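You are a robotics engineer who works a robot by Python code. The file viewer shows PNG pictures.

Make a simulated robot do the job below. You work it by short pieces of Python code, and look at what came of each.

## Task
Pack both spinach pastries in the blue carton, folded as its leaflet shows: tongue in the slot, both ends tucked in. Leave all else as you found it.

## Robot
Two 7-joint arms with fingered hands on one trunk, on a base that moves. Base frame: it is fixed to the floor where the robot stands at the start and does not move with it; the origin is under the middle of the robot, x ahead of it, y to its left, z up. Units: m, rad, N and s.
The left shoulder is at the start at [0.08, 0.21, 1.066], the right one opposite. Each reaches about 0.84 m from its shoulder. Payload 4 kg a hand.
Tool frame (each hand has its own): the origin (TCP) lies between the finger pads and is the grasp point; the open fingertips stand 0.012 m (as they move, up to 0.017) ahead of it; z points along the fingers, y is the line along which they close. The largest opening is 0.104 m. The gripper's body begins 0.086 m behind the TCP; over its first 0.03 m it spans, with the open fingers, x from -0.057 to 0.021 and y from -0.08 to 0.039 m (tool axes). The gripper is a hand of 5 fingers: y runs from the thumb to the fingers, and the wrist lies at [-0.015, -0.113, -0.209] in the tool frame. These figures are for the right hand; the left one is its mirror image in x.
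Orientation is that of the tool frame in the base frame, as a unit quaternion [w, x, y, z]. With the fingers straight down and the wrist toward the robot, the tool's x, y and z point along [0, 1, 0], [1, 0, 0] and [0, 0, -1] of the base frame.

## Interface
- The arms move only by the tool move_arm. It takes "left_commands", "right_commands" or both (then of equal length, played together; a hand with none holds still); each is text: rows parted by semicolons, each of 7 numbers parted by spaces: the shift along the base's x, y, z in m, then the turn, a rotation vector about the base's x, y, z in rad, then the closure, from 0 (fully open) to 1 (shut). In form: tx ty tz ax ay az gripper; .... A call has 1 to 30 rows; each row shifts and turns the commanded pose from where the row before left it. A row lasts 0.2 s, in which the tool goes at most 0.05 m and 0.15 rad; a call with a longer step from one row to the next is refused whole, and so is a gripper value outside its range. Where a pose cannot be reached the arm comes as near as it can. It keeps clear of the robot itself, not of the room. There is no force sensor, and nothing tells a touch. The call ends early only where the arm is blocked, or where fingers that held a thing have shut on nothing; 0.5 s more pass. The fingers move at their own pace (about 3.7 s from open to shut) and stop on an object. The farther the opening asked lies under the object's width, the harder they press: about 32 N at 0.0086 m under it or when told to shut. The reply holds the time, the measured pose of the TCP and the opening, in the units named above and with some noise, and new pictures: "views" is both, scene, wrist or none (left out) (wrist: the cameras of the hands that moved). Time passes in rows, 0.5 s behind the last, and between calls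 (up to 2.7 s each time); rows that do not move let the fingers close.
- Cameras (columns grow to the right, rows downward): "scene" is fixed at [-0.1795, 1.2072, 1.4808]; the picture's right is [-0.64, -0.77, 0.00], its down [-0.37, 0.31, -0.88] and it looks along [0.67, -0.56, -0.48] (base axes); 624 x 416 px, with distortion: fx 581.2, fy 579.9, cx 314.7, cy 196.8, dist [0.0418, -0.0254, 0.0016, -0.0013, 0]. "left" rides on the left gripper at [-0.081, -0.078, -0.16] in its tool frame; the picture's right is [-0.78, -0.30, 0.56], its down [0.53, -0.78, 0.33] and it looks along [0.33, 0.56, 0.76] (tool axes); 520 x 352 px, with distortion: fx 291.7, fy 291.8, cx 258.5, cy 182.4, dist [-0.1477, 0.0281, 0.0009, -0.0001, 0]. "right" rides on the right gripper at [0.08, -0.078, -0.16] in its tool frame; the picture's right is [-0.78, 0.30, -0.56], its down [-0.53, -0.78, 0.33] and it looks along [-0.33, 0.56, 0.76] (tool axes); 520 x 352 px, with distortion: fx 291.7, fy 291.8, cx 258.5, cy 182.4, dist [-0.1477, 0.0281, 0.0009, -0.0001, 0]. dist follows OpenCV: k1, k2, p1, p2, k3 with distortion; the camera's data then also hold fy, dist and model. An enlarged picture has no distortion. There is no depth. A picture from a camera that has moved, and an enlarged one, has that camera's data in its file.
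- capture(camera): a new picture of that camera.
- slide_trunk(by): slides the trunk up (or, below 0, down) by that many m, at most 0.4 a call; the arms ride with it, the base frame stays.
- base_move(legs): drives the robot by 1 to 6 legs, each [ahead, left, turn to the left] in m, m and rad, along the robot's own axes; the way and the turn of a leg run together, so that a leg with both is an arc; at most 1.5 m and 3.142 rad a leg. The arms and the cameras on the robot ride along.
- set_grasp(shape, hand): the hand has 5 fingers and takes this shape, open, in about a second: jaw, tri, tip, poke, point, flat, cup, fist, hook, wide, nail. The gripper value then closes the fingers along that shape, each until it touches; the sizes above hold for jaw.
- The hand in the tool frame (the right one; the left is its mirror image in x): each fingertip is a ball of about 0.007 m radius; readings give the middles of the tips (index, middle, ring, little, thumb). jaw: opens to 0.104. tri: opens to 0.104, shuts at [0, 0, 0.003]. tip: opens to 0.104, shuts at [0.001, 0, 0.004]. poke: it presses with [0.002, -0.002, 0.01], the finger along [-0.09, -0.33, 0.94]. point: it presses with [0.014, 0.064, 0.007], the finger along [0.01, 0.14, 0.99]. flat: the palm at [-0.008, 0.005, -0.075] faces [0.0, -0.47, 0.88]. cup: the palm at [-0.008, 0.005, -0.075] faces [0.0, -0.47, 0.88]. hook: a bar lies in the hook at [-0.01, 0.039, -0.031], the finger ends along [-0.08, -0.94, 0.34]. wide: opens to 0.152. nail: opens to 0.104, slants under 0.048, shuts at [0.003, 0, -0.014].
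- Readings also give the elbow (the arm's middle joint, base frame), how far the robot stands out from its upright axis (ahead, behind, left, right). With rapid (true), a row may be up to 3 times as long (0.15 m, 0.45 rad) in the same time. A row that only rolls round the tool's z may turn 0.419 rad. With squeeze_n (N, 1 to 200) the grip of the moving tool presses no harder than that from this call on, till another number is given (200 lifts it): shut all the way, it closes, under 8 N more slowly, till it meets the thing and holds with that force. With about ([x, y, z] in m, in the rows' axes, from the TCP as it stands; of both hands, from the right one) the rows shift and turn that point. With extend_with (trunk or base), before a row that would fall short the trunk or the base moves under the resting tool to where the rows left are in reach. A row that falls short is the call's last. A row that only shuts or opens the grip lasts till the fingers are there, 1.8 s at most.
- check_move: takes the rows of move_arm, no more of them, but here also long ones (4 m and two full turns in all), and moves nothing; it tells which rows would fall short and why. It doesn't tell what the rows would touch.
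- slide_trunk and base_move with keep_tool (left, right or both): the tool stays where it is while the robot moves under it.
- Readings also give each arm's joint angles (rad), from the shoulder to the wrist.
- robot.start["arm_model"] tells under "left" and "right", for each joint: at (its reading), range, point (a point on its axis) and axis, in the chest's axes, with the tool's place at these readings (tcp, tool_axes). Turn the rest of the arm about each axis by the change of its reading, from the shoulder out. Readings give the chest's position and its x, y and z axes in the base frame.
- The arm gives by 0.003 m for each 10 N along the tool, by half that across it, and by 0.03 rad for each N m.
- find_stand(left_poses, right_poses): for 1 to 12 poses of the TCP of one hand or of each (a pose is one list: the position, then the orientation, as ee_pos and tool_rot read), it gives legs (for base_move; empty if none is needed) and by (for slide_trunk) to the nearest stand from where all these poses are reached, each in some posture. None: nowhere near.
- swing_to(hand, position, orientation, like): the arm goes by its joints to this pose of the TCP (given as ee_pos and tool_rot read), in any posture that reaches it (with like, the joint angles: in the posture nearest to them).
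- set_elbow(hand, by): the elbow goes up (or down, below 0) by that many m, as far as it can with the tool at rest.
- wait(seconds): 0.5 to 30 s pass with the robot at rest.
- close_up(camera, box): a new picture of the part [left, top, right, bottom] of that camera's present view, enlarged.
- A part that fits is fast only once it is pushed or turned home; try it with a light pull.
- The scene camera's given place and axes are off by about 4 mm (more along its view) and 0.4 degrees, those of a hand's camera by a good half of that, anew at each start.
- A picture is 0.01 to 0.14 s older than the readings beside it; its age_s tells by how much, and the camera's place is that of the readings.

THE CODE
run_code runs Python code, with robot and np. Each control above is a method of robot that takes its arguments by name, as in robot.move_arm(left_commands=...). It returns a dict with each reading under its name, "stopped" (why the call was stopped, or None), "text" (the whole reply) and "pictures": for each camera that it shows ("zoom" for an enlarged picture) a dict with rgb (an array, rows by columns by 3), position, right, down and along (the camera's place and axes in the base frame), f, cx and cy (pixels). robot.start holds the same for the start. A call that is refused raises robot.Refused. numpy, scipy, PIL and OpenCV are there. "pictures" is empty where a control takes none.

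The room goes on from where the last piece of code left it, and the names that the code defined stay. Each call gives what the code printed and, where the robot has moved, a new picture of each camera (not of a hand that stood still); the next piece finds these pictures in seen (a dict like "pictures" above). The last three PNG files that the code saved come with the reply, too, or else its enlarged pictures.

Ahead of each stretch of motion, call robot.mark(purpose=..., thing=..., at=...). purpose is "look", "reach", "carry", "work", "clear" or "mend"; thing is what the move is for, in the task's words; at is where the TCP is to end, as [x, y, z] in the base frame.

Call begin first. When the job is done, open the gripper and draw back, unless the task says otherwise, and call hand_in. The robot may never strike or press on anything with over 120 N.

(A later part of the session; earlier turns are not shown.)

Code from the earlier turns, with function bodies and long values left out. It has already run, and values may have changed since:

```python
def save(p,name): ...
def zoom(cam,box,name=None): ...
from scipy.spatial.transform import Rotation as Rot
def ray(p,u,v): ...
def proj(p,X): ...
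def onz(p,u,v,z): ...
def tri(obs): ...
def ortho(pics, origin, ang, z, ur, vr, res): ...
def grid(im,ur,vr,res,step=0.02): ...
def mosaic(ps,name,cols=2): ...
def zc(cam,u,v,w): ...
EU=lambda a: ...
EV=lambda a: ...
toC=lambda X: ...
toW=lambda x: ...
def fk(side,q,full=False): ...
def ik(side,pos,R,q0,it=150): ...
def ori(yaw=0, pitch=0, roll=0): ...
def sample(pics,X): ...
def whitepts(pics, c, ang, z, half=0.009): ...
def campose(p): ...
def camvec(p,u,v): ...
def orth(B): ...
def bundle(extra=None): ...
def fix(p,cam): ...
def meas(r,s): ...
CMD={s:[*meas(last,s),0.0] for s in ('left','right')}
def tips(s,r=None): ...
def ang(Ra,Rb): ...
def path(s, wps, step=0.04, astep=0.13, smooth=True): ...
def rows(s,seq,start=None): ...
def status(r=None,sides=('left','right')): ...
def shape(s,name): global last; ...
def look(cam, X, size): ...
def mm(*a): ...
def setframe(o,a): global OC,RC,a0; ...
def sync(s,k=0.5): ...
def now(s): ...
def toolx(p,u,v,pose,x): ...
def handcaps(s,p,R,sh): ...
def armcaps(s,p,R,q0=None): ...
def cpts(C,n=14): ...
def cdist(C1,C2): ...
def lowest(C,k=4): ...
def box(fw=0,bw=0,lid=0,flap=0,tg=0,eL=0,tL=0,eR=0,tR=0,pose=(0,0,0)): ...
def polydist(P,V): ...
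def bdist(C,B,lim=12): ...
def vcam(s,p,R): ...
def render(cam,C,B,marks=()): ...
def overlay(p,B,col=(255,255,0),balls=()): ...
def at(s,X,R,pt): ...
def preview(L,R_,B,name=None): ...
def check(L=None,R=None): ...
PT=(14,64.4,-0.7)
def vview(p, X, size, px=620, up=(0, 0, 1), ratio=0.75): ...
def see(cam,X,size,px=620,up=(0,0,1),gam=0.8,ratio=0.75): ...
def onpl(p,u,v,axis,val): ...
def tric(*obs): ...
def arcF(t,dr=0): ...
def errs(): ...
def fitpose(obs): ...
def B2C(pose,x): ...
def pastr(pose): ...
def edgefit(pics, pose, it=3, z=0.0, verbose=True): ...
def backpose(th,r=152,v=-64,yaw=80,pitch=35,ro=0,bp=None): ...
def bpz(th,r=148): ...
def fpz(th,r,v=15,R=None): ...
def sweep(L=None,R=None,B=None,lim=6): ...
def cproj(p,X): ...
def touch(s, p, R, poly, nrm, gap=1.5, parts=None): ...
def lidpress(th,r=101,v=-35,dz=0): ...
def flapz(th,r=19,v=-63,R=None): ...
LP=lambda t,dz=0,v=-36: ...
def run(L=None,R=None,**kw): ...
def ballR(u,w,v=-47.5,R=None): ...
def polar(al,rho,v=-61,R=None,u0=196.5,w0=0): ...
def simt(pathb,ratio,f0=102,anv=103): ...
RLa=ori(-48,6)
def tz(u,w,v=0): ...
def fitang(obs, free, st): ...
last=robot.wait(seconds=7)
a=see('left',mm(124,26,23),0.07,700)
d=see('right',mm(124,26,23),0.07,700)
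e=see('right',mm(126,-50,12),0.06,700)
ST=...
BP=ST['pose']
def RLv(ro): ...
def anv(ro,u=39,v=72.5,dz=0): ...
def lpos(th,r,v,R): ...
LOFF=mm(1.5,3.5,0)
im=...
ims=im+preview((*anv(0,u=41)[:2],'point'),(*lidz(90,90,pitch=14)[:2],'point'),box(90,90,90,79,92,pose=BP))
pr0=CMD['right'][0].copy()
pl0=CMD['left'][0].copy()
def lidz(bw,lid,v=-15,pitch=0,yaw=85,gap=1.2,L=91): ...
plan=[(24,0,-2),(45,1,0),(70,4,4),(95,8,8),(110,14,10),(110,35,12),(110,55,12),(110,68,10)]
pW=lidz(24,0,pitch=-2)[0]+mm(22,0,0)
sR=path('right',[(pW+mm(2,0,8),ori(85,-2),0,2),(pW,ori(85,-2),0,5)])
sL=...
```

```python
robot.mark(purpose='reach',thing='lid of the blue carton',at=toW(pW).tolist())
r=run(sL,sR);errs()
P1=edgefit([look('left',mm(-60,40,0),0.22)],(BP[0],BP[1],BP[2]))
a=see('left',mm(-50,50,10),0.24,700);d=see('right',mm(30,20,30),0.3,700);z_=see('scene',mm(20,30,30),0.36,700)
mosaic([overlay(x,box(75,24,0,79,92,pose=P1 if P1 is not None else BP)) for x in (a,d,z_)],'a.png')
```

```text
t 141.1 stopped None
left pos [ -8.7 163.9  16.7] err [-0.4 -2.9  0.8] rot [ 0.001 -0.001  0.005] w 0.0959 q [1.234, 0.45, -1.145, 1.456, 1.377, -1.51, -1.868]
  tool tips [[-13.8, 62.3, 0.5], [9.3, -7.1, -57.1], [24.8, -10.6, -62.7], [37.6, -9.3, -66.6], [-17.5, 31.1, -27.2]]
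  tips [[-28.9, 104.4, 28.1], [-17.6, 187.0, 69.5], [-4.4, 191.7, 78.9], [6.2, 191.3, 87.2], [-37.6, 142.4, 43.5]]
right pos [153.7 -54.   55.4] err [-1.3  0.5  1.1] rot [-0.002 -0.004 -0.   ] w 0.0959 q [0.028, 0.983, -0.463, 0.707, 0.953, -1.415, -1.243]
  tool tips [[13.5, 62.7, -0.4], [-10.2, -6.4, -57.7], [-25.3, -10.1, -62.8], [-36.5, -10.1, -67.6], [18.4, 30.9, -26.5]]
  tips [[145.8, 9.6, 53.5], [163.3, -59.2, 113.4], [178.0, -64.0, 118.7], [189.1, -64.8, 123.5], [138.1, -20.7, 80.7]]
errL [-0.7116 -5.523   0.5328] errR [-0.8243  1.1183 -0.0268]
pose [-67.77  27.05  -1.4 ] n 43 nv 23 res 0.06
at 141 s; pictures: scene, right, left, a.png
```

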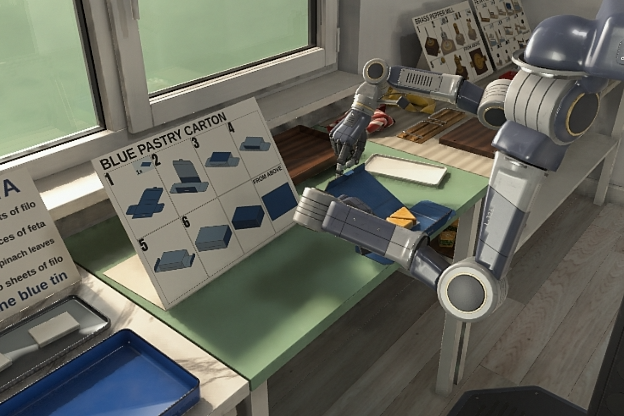

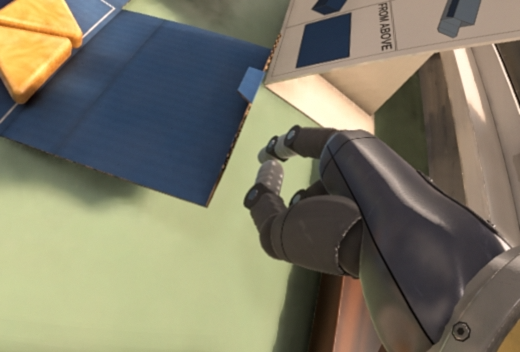

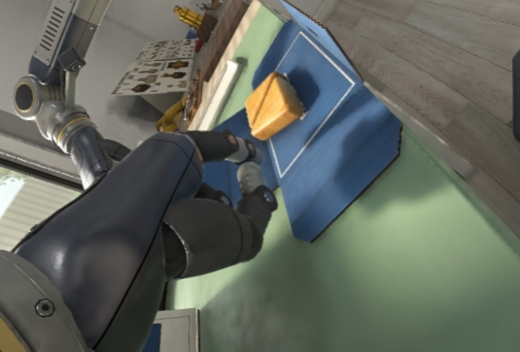

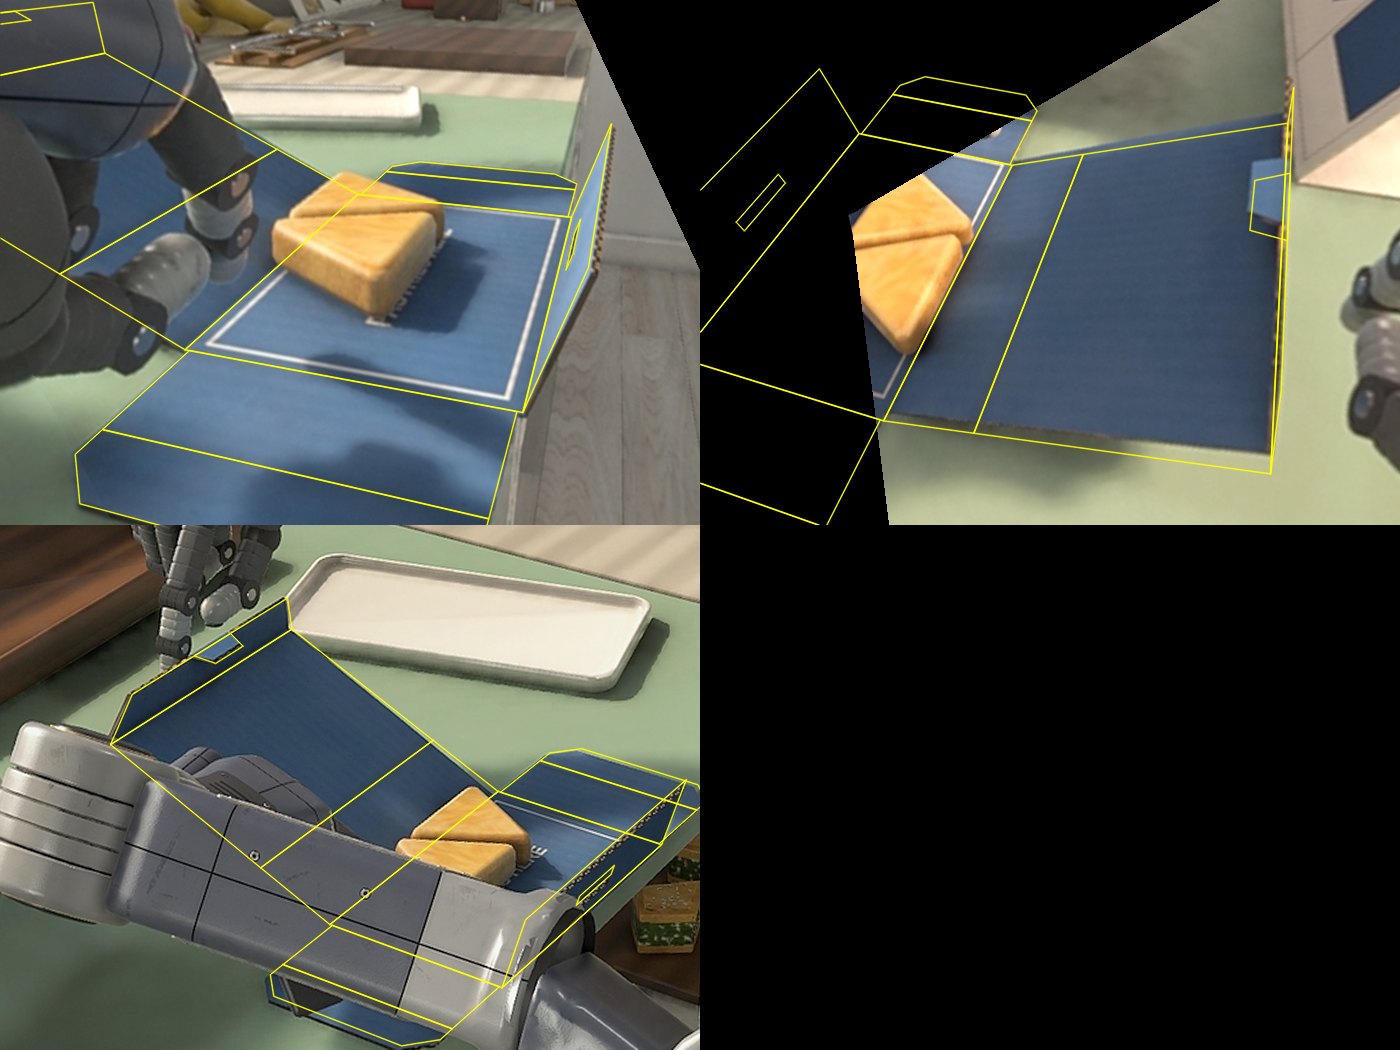

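```python
BP=(-67.6,28.5,-1.4)
pl0=CMD['left'][0].copy()
sL=path('left',[(anv(20,u=38,v=71.5,dz=4)[0],RLv(20),0,2),(anv(20,u=38,v=71.5,dz=-6.5)[0],RLv(20),0,3)])
def LZ(bw,li,pi): return lidz(bw,li,pitch=pi,yaw=92,v=0)
sR=path('right',[(LZ(24,0,-2)[0]+mm(5,0,0),ori(92,-2),0,5)])
r=run(sL,sR);errs()
P1=edgefit([look('left',mm(-60,40,0),0.22)],BP)
a=see('left',mm(-30,100,10),0.08,700)
print('tip rel',Rot.from_euler('z',-P1[2],degrees=True).apply((now('left')[0]+now('left')[1]@np.array(last['left_fingertips'][0]))*1000-np.r_[P1[:2],0]))
mosaic([overlay(a,box(75,24,0,79,92,pose=P1))],'a.png',1)
```

```text
t 142.6 stopped None
left pos [ -6.7 163.2  -9.6] err [-1.6 -0.3  3. ] rot [-0.015  0.001  0.004] w 0.0 q [1.215, 0.431, -1.138, 1.367, 1.379, -1.48, -1.95]
  tool tips [[-12.5, 65.0, -0.9], [9.3, -7.1, -57.1], [24.8, -10.6, -62.7], [37.6, -9.3, -66.6], [-17.5, 31.1, -27.2]]
  tips [[-26.4, 101.8, 5.2], [-15.4, 187.2, 42.8], [-2.3, 192.0, 52.2], [8.4, 191.8, 60.4], [-35.6, 142.2, 17.6]]
right pos [143.  -37.6  54.3] err [-2.5  2.5  0. ] rot [-0.005 -0.002 -0.004] w 0.0959 q [-0.014, 1.011, -0.469, 0.656, 0.979, -1.452, -1.332]
  tool tips [[13.5, 62.7, -0.4], [-10.2, -6.4, -57.7], [-25.3, -10.1, -62.8], [-36.5, -10.1, -67.6], [18.4, 30.9, -26.5]]
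  tips [[127.5, 24.7, 52.2], [153.2, -41.3, 112.3], [168.4, -44.3, 117.5], [179.6, -43.8, 122.3], [123.5, -6.2, 79.5]]
errL [-2.0742 -1.8101  3.5286] errR [-0.876   2.5448  1.0753]
pose [-67.66  26.6   -1.32] n 30 nv 16 res 0.03
tip rel [39.0677 74.6454  5.844 ]
at 143 s; pictures: scene, right, left, a.png
```

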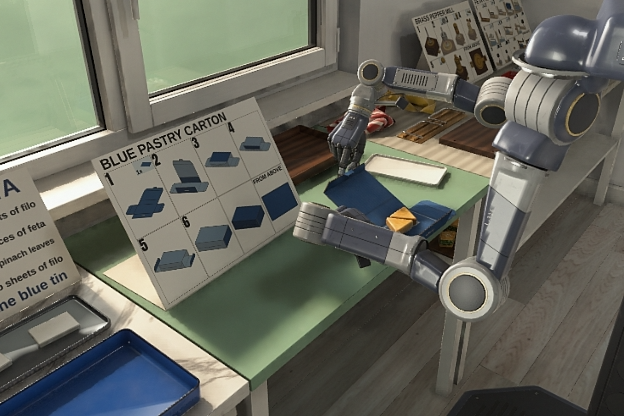

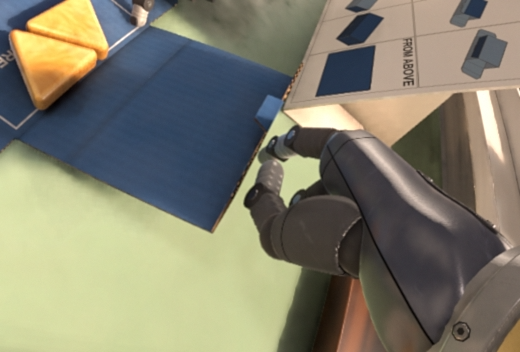

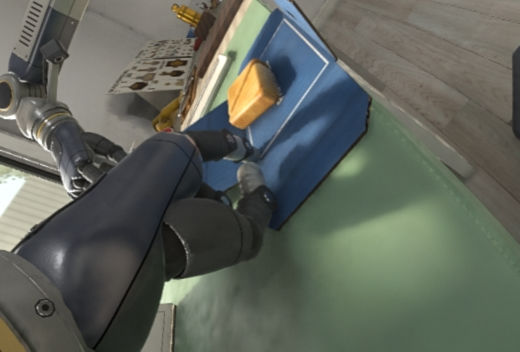

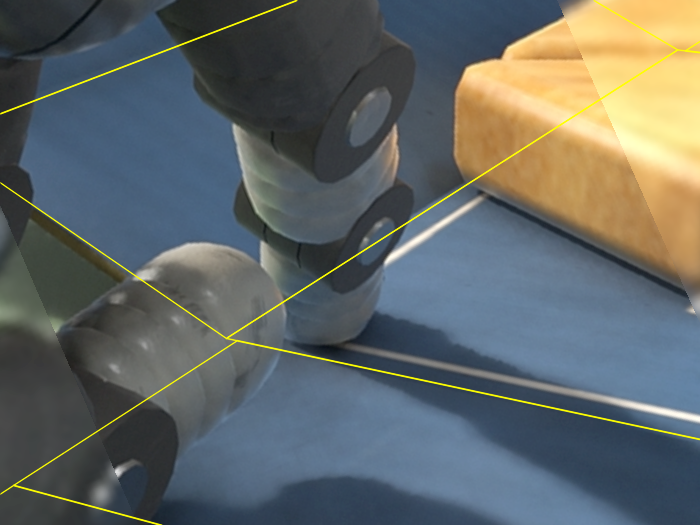

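```python
pl0=CMD['left'][0].copy()
sL=path('left',[(pl0+mm(0,-1,9),None,0,1),(pl0+mm(0,-5,9),None,0,1),(pl0+mm(0,-5,-1.5),None,0,2)])
plan=[(26,0,-2),(34,0,-2),(45,1,-1),(57,2,0),(69,4,1),(80,5,2),(90,7,3),(96,8,4)]
sR=[tuple(CMD['right'])]*4+[LZ(*x) for x in plan]
robot.mark(purpose='work',thing='lid of the blue carton',at=toW(LZ(90,90,10)[0]).tolist())
if check(sL,sR):
    r=run(sL,sR);errs()
    P1=edgefit([look('left',mm(-60,40,0),0.22)],BP)
    print('tip rel',Rot.from_euler('z',-P1[2],degrees=True).apply((now('left')[0]+now('left')[1]@np.array(last['left_fingertips'][0]))*1000-np.r_[P1[:2],0]))
    a=see('left',mm(-50,50,30),0.24,700);d=see('right',mm(-50,0,60),0.3,700);z_=see('scene',mm(-40,30,60),0.3,700)
    mosaic([overlay(x,box(75,96,8,79,92,pose=P1)) for x in (a,d,z_)],'a.png')
```

```text
every row is in reach
t 145.5 stopped None
left pos [ -5.8 155.7  -9. ] err [-0.6 -2.8  5.1] rot [-0.02   0.004  0.005] w 0.0 q [1.201, 0.424, -1.133, 1.363, 1.379, -1.471, -1.944]
  tool tips [[-14.8, 63.9, -1.1], [9.3, -7.1, -57.1], [24.8, -10.6, -62.7], [37.6, -9.3, -66.6], [-17.5, 31.1, -27.2]]
  tips [[-27.5, 95.5, 5.3], [-14.4, 180.0, 43.3], [-1.1, 184.9, 52.6], [9.5, 184.7, 60.8], [-34.5, 134.8, 18.4]]
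right pos [-22.1 -33.7 131.8] err [-1.7  2.3  1.4] rot [-0.002 -0.005 -0.006] w 0.0959 q [0.176, 0.583, -0.501, 1.648, 0.977, -1.765, -0.911]
  tool tips [[13.4, 62.3, 0.4], [-10.2, -6.4, -57.7], [-25.3, -10.1, -62.8], [-36.5, -10.1, -67.6], [18.4, 30.9, -26.5]]
  tips [[-37.3, 28.1, 135.6], [-11.9, -43.7, 189.0], [3.3, -47.3, 193.9], [14.5, -47.3, 198.8], [-41.5, -5.2, 160.3]]
errL [-1.3465 -3.9052  4.7325] errR [-1.0159  2.0066  1.5431]
pose [-67.72  23.69  -1.55] n 11 nv 11 res 0.01
tip rel [37.6542 71.8186  5.2093]
at 145 s; pictures: scene, right, left, a.png
```

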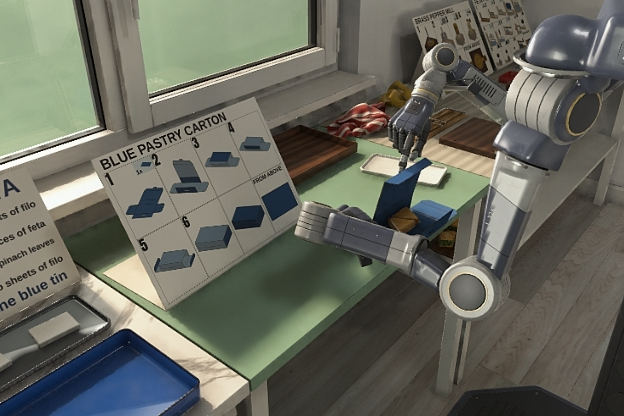

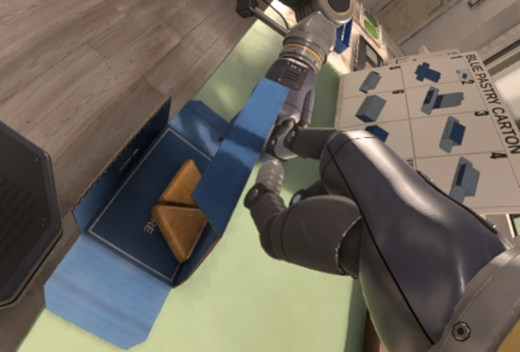

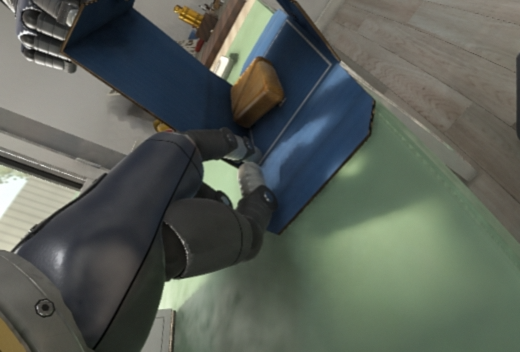

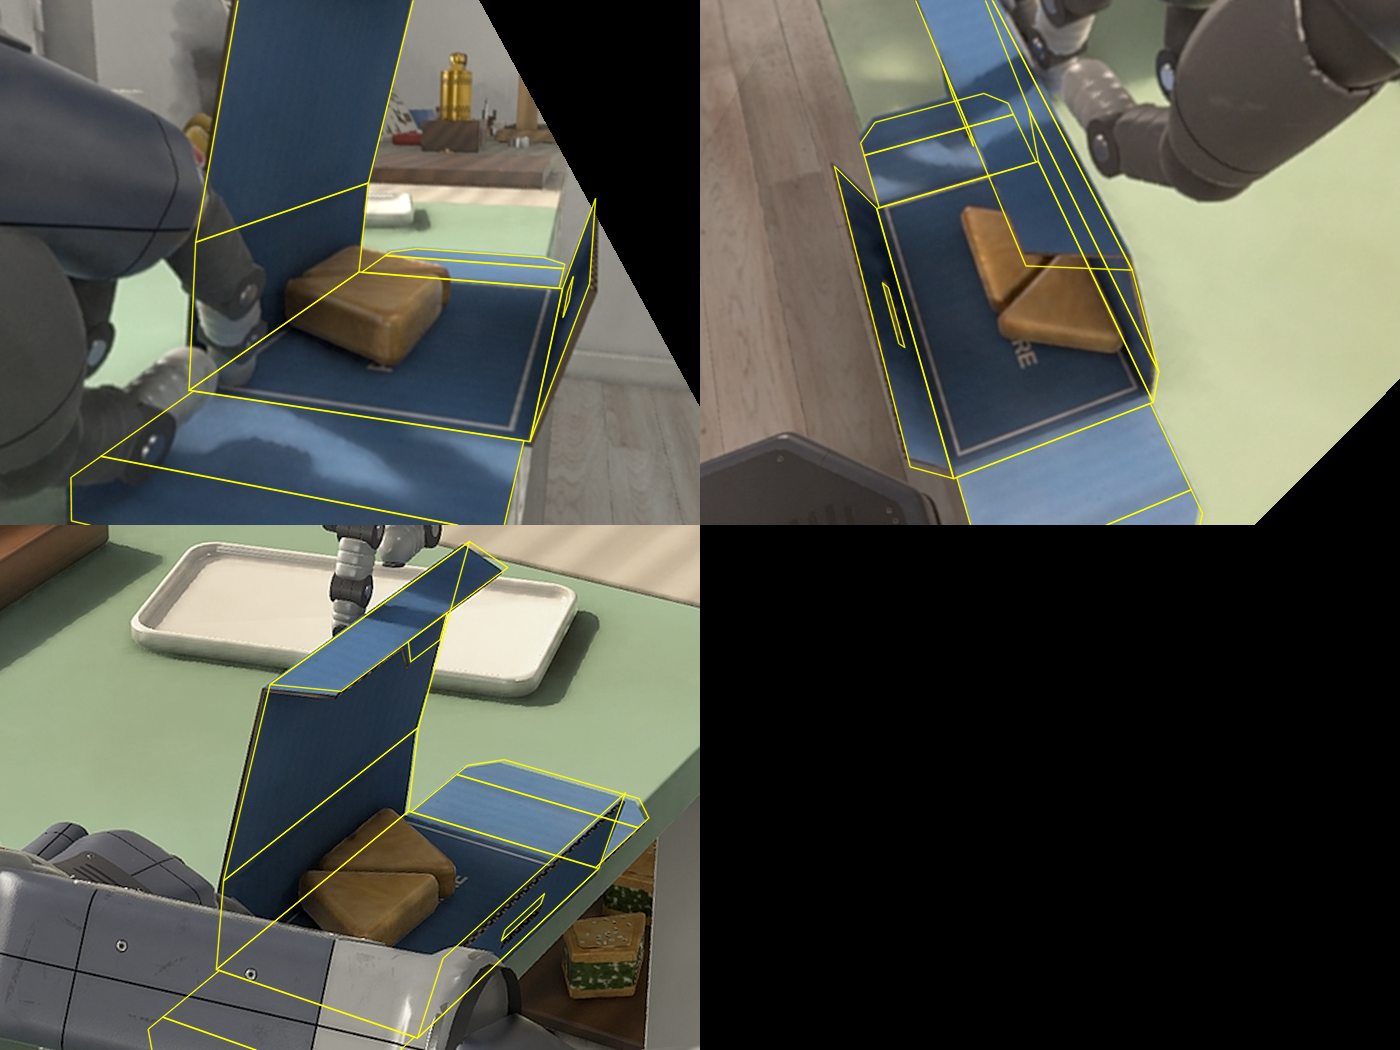

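```python
BP=(-67.6,24.2,-1.55)
plan=[(101,11,5),(105,17,6),(107,25,8),(107,34,10),(107,42,11),(107,47,11),(107,50,11)]
sR=[LZ(*x) for x in plan]
if check(R=sR):
    r=run(R=sR);errs()
    a=see('left',mm(-70,60,35),0.2,700);d=see('right',mm(-80,-20,35),0.2,700);z_=see('scene',mm(-70,30,40),0.24,700)
    mosaic([overlay(x,box(75,107,50,79,92,pose=BP)) for x in (a,d,z_)],'a.png')
```

```text
every row is in reach
t 147.4 stopped None
right pos [-97.5 -36.1  75.1] err [-1.9  1.   1.2] rot [ 0.003 -0.005 -0.001] w 0.0001 q [0.297, 0.182, -0.499, 1.834, 0.922, -1.703, -1.127]
  tool tips [[13.4, 62.3, 0.4], [-10.2, -6.4, -57.7], [-25.3, -10.1, -62.8], [-36.5, -10.1, -67.6], [18.4, 30.9, -26.5]]
  tips [[-113.0, 24.6, 86.7], [-87.0, -53.3, 130.6], [-71.8, -57.4, 134.9], [-60.6, -57.9, 139.7], [-116.9, -11.6, 107.0]]
errL [-1.6733 -3.6151  4.7208] errR [-0.8297  1.1181 -0.9257]
at 147 s; pictures: scene, right, left, a.png
```

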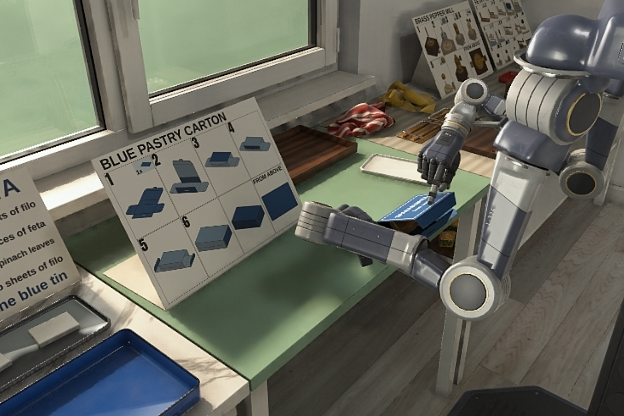

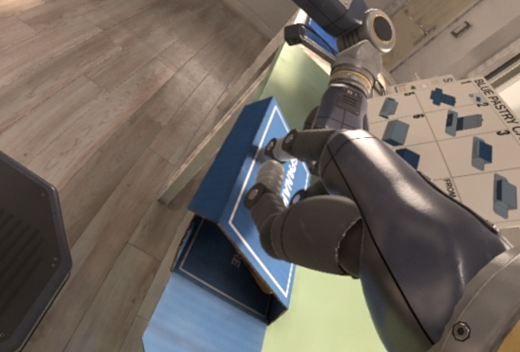

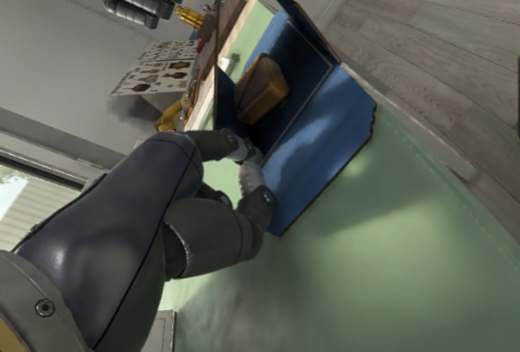

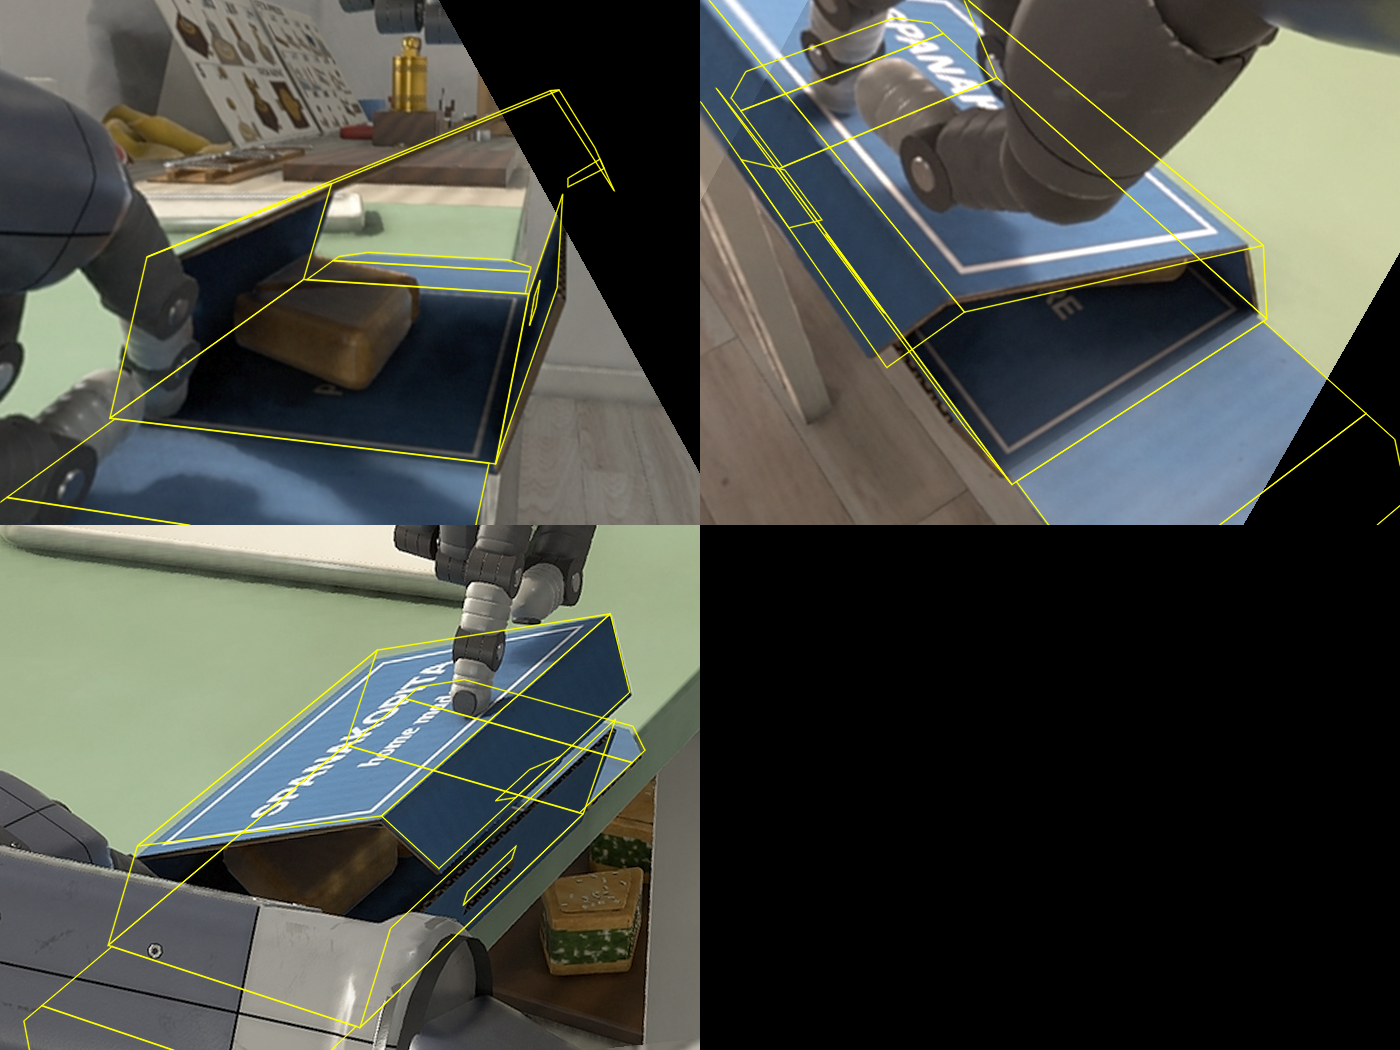

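```python
ST=dict(fw=75,bw=112,lid=45,flap=79,tg=92,pose=BP)
ST=fitang([(d,'flap',0,950-700,303),(d,'flap',1,873-700,358),(d,'lid',0,1245-700,251),(d,'base',1,1256-700,316),(d,'base',0,1010-700,481),
 (z_,'flap',3,385,820-525),(z_,'flap',2,441,873-525),(z_,'lid',3,146,862-525),(a,'base',3,497,463),(a,'fw',2,559,298),(z_,'fw',1,611,729-525)],['fw','bw','lid','flap','pu','pv','pa'],ST)
B=box(**dict(ST,pose=(0,0,0)));print(B['tg'][1]*1000,B['fw'][1]*1000,B['lid'][0]*1000)
for li in (52,56,60,64,68): B=box(**dict(ST,lid=li,pose=(0,0,0)));print(li,B['tg'][1]*1000,B['lid'][1]*1000)
e=see('scene',mm(-130,30,45),0.1,800,gam=0.6);f_=see('left',mm(-60,40,15),0.12,800,gam=0.5)
mosaic([overlay(e,box(**ST)),f_],'a.png')
```

```text
{'fw': 73.8, 'bw': 113.1, 'lid': 41.8, 'flap': 84.1, 'pu': -67.5, 'pv': 26.9, 'pa': -1.3} res mm [-1.3  0.4  0.2  0.7 -0.4 -0.4  1.6 -1.3 -0.9 -1.5  0.4 -1.  -0.1 -0.8 -0.5 -1.6 -0.5  1.9  1.  -2.1  0.8 -2.2]
[-63.7887 -12.      57.3005] [-61.7006 -79.7     41.9623] [ 31.6298 -79.7     41.8438]
52 [-65.018  -12.      40.1712] [-66.4692 -79.7     67.8985]
56 [-64.6659 -12.      33.4334] [-68.0477 -79.7     60.992 ]
60 [-63.8447 -12.      26.7367] [-69.1406 -79.7     53.9922]
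64 [-62.5583 -12.      20.1135] [-69.7426 -79.7     46.9332]
68 [-60.813  -12.      13.5962] [-69.8506 -79.7     39.8494]
at 147 s; pictures: a.png
```

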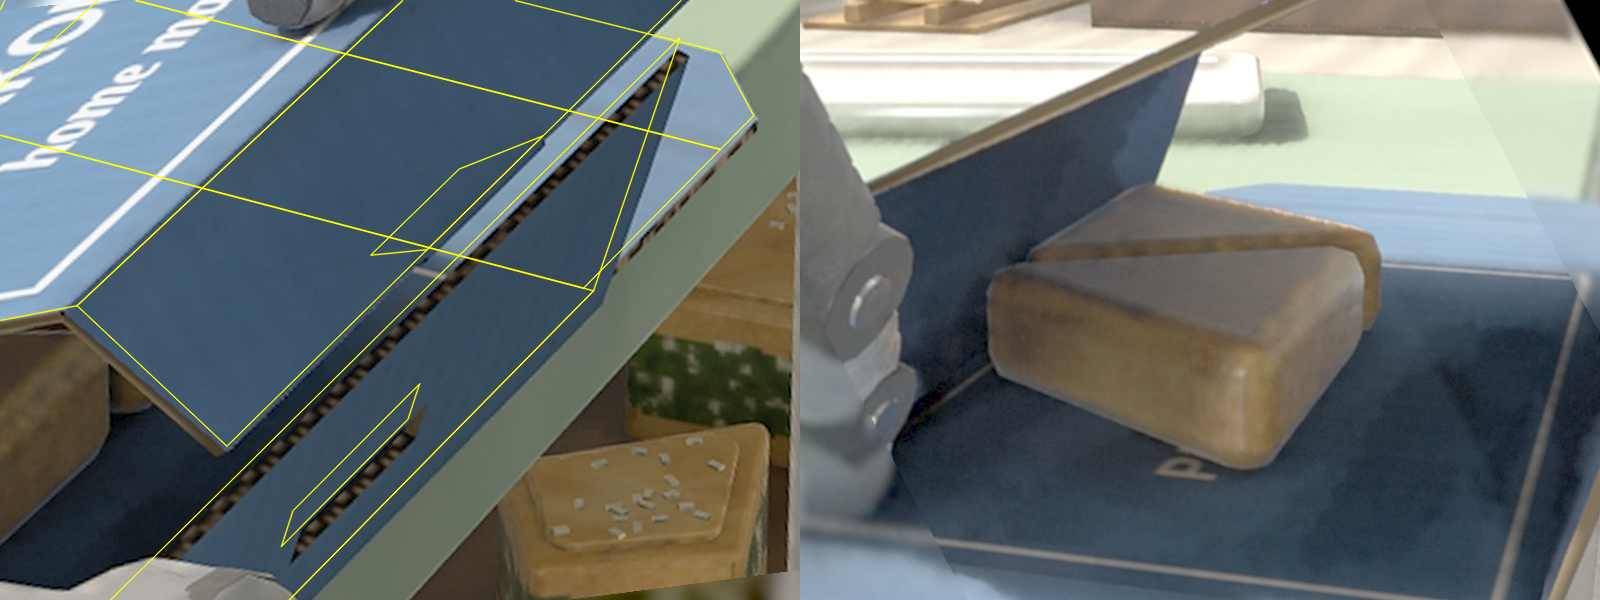

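```python
BP=(-67.5,26,-1.4)
pl0,Rl0=CMD['left'][0].copy(),CMD['left'][1].copy()
PTL=mm(-14.4,63.9,-1);tipL=pl0+Rl0@PTL
def rollL(ro,du=0,dz=0):
    R=Rot.from_euler('y',-(ro-20),degrees=True).as_matrix()@Rl0;return (tipL+mm(du,0,dz)-R@PTL,R,0)
RLid=ori(92,11)
def onlid(u,w,v=0): return (at('right',B2C(BP,(u,v,w)),RLid,PT),RLid,0)
sL=[rollL(22),rollL(24)]
sR=[onlid(-47,86),onlid(-49,83),onlid(-52,77),onlid(-54,70),onlid(-55,64),onlid(-55.5,60),onlid(-55.5,58)]
if check(sL,sR):
    r=run(sL,sR);errs()
    e=see('scene',mm(-115,50,30),0.14,700,gam=0.6);d=see('right',mm(-105,-45,25),0.12,700,gam=0.6);a=see('left',mm(-75,90,25),0.16,700,gam=0.6)
    ST.update(bw=115,lid=59,flap=82,pose=BP,fw=75)
    mosaic([overlay(x,box(**ST)) for x in (e,d,a)]+[d],'a.png')
```

```text
every row is in reach
t 149.3 stopped None
left pos [ -5.6 155.9  -6.8] err [-1.4 -2.7  5.7] rot [-0.027  0.006  0.001] w 0.0001 q [1.26, 0.394, -1.164, 1.393, 1.379, -1.456, -2.009]
  tool tips [[-14.2, 63.1, -0.5], [9.3, -7.1, -57.1], [24.8, -10.6, -62.7], [37.6, -9.3, -66.6], [-17.5, 31.1, -27.2]]
  tips [[-27.5, 96.4, 5.9], [-17.7, 180.5, 44.7], [-5.1, 185.4, 54.8], [4.9, 185.3, 63.7], [-36.2, 135.2, 18.7]]
right pos [-109.4  -35.4   47. ] err [-2.6 -0.2  2. ] rot [ 0.003 -0.007  0.   ] w 0.0961 q [0.305, 0.096, -0.501, 1.815, 0.876, -1.66, -1.213]
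  tool tips [[14.9, 62.8, -0.6], [-10.2, -6.4, -57.7], [-25.3, -10.1, -62.8], [-36.5, -10.1, -67.6], [18.4, 30.9, -26.5]]
  tips [[-126.5, 25.6, 59.7], [-99.0, -52.5, 102.5], [-83.8, -56.5, 106.9], [-72.6, -57.1, 111.7], [-128.9, -10.9, 78.9]]
errL [-2.0939 -3.6136  7.1044] errR [-2.2488  0.953   2.5851]
at 149 s; pictures: scene, right, left, a.png
```

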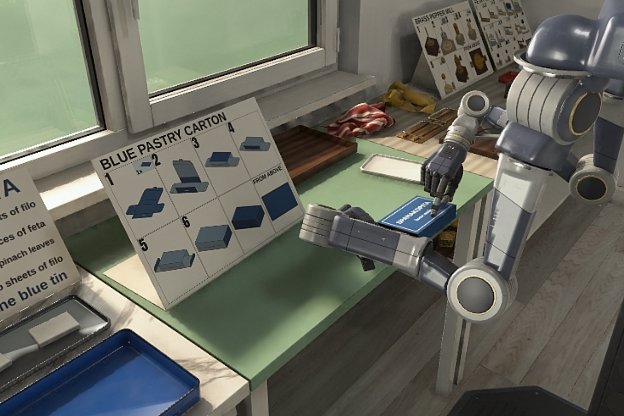

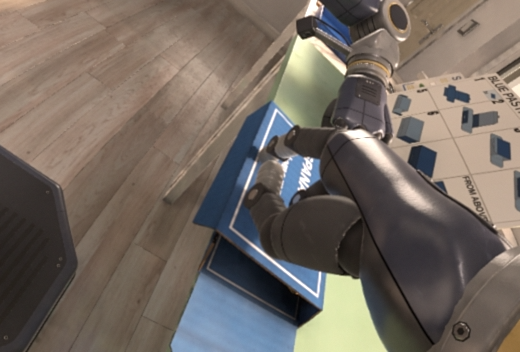

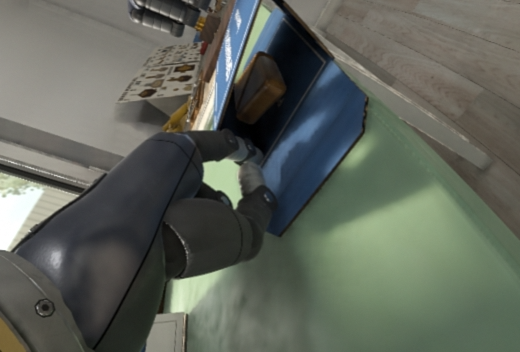

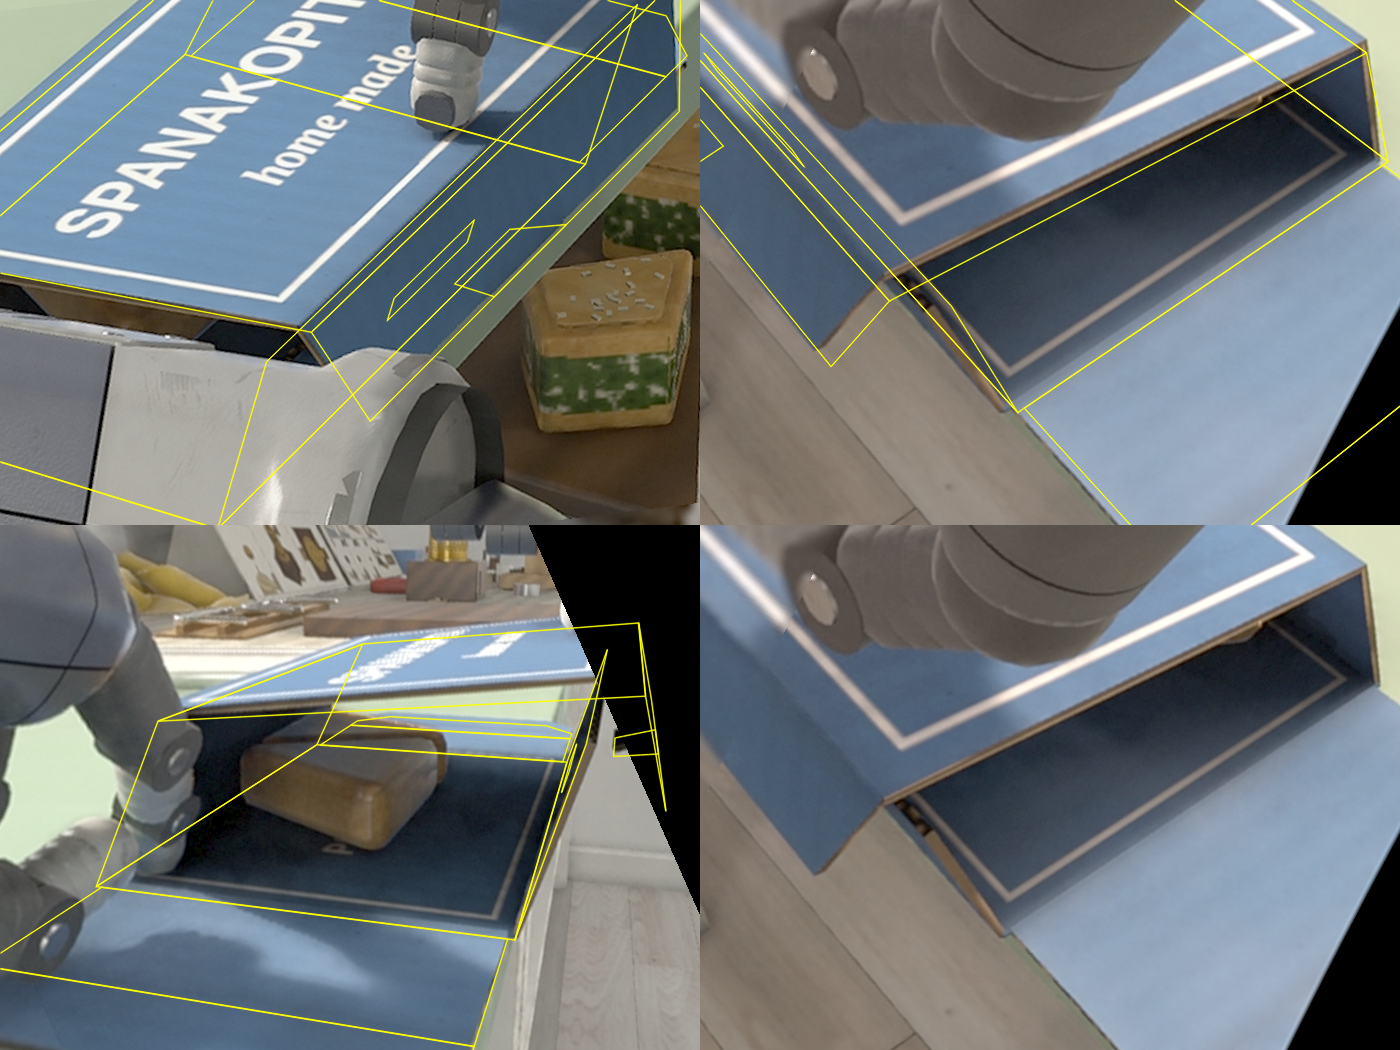

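```python
S1=fitang([(d,'flap',0,886-700,805-525),(d,'flap',1,822-700,872-525),(d,'lid',0,1363-700,569-525),(d,'base',1,1378-700,684-525),(d,'base',0,1010-700,933-525),(d,'fw',0,930-700,835-525)],['fw','bw','lid','flap','pu','pv'],ST)
a2=see('left',mm(-120,60,25),0.08,800,gam=0.5);a3=see('left',mm(-70,105,25),0.14,800,gam=0.5)
mosaic([a2,overlay(a2,box(**S1)),a3,overlay(a3,box(**S1))],'a.png')
B=box(**dict(S1,pose=(0,0,0)));print(B['tg'][1]*1000,B['fw'][1]*1000,B['lid'][1]*1000)
```

```text
{'fw': -296.1, 'bw': 110.8, 'lid': 66.6, 'flap': 77.6, 'pu': -67.5, 'pv': 33.1} res mm [-1.3  0.1 -0.  -0.  -2.7 -4.8 -3.7 -3.8 -4.  -5.  12.5 15.2]
[-63.8336 -12.      19.7217] [-68.7022 -79.7     39.2551] [-68.0707 -79.7     47.1618]
at 149 s; pictures: a.png
```

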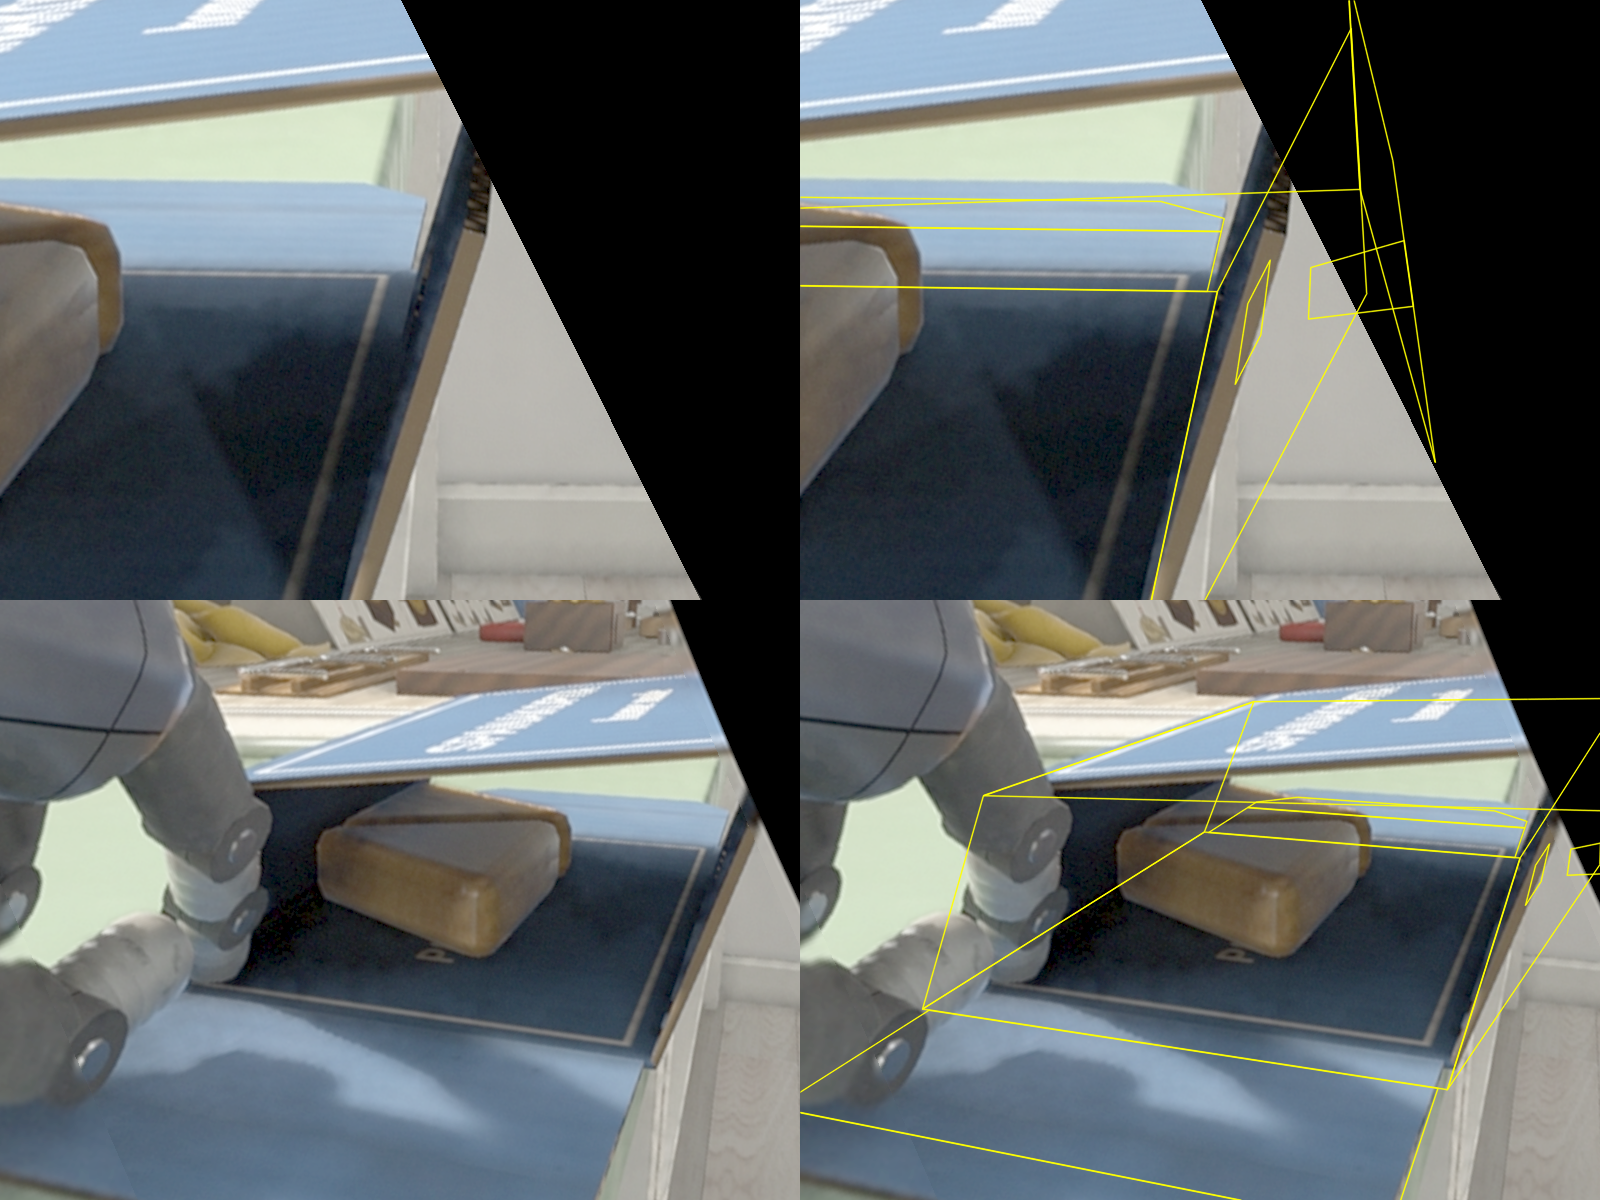

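```python
S1=fitang([(d,'flap',0,886-700,805-525),(d,'flap',1,822-700,872-525),(d,'lid',0,1363-700,569-525),(d,'base',1,1378-700,684-525),(d,'base',0,1010-700,933-525),(d,'fw',1,932-700,835-525)],['fw','bw','lid','flap','pu','pv'],ST)
B=box(**dict(S1,pose=(0,0,0)));print(B['tg'][1]*1000,B['fw'][1]*1000,B['lid'][1]*1000)
S2=fitang([(a2,'lid',(2,3),10,139),(a2,'lid',(2,3),440,91),(a2,'fw',2,463,231),(a3,'base',3,648,1060-600),(a3,'lid',0,432,780-600) if False else (a3,'base',(2,3),200,993-600)],['fw','lid','pu','pv'],dict(ST,bw=S1['bw']))
B=box(**dict(S2,pose=(0,0,0)));print(B['tg'][1]*1000,B['fw'][1]*1000,B['lid'][1]*1000)
```

```text
{'fw': 72.6, 'bw': 113.2, 'lid': 59.6, 'flap': 81.4, 'pu': -68.2, 'pv': 27.6} res mm [-0.1 -0.3  0.1  0.3 -0.1 -0.   0.4 -0.1 -0.2  0.1 -0.1 -0.1]
[-65.2892 -12.      27.159 ] [-62.5743 -79.7     41.6984] [-69.0915 -79.7     54.6627]
{'fw': 73.1, 'lid': 60.2, 'pu': -66.4, 'pv': 21.7} res mm [-0.1  0.1  0.2 -0.6 -0.1 -0.1 -0.4]
[-64.8243 -12.      26.1927] [-62.1817 -79.7     41.8194] [-69.2204 -79.7     53.6077]
at 149 s; pictures: none, as the robot has not moved
```

```python
robot.mark(purpose='work',thing='tongue into the slot of the blue carton',at=toW(onlid(-36,51)[0]).tolist())
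sR=[onlid(-55,54),onlid(-54.5,51),onlid(-54,50.7),onlid(-51.5,50.8),onlid(-48.5,51),onlid(-45.5,51),onlid(-43,51.2)]
sL=[rollL(24,0,1),rollL(24,0,1),rollL(24,0,1),rollL(20,0,1),rollL(15,0.3,1),rollL(10,0.6,1),rollL(7,1,1)]
if check(sL,sR):
    r=run(sL,sR);errs()
    d=see('right',mm(-80,-48,25),0.15,800,gam=0.55);a2=see('left',mm(-120,50,25),0.08,800,gam=0.5);e=see('scene',mm(-115,50,30),0.14,800,gam=0.6);a3=see('left',mm(-70,105,25),0.15,800,gam=0.5)
    ST.update(bw=100,lid=79,flap=81,pose=BP,fw=78)
    mosaic([d,a2,overlay(e,box(**ST)),overlay(a3,box(**ST))],'a.png')
```

```text
every row is in reach
t 151.1 stopped None
left pos [-10.2 156.6 -11.5] err [-2.6 -2.   6.1] rot [-0.019  0.003  0.006] w 0.0001 q [1.054, 0.548, -1.117, 1.239, 1.454, -1.51, -1.752]
  tool tips [[-15.8, 62.3, 0.1], [9.3, -7.1, -57.1], [24.8, -10.6, -62.7], [37.6, -9.3, -66.6], [-17.5, 31.1, -27.2]]
  tips [[-29.1, 97.6, 5.6], [-6.8, 180.8, 41.4], [8.2, 185.6, 47.5], [20.4, 185.4, 53.1], [-32.2, 135.7, 21.6]]
right pos [-95.5 -34.1  39. ] err [-1.2  1.4  0.8] rot [ 0.005 -0.004  0.003] w 0.0 q [0.298, 0.136, -0.499, 1.752, 0.894, -1.635, -1.23]
  tool tips [[14.2, 63.5, -0.2], [-10.2, -6.4, -57.7], [-25.3, -10.1, -62.8], [-36.5, -10.1, -67.6], [18.4, 30.9, -26.5]]
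  tips [[-112.1, 27.6, 51.6], [-84.9, -51.3, 94.4], [-69.6, -55.3, 98.7], [-58.4, -55.8, 103.5], [-115.0, -9.7, 71.0]]
errL [-0.7011 -3.9785  5.9516] errR [-0.8826  0.6937  2.0232]
at 151 s; pictures: scene, right, left, a.png
```

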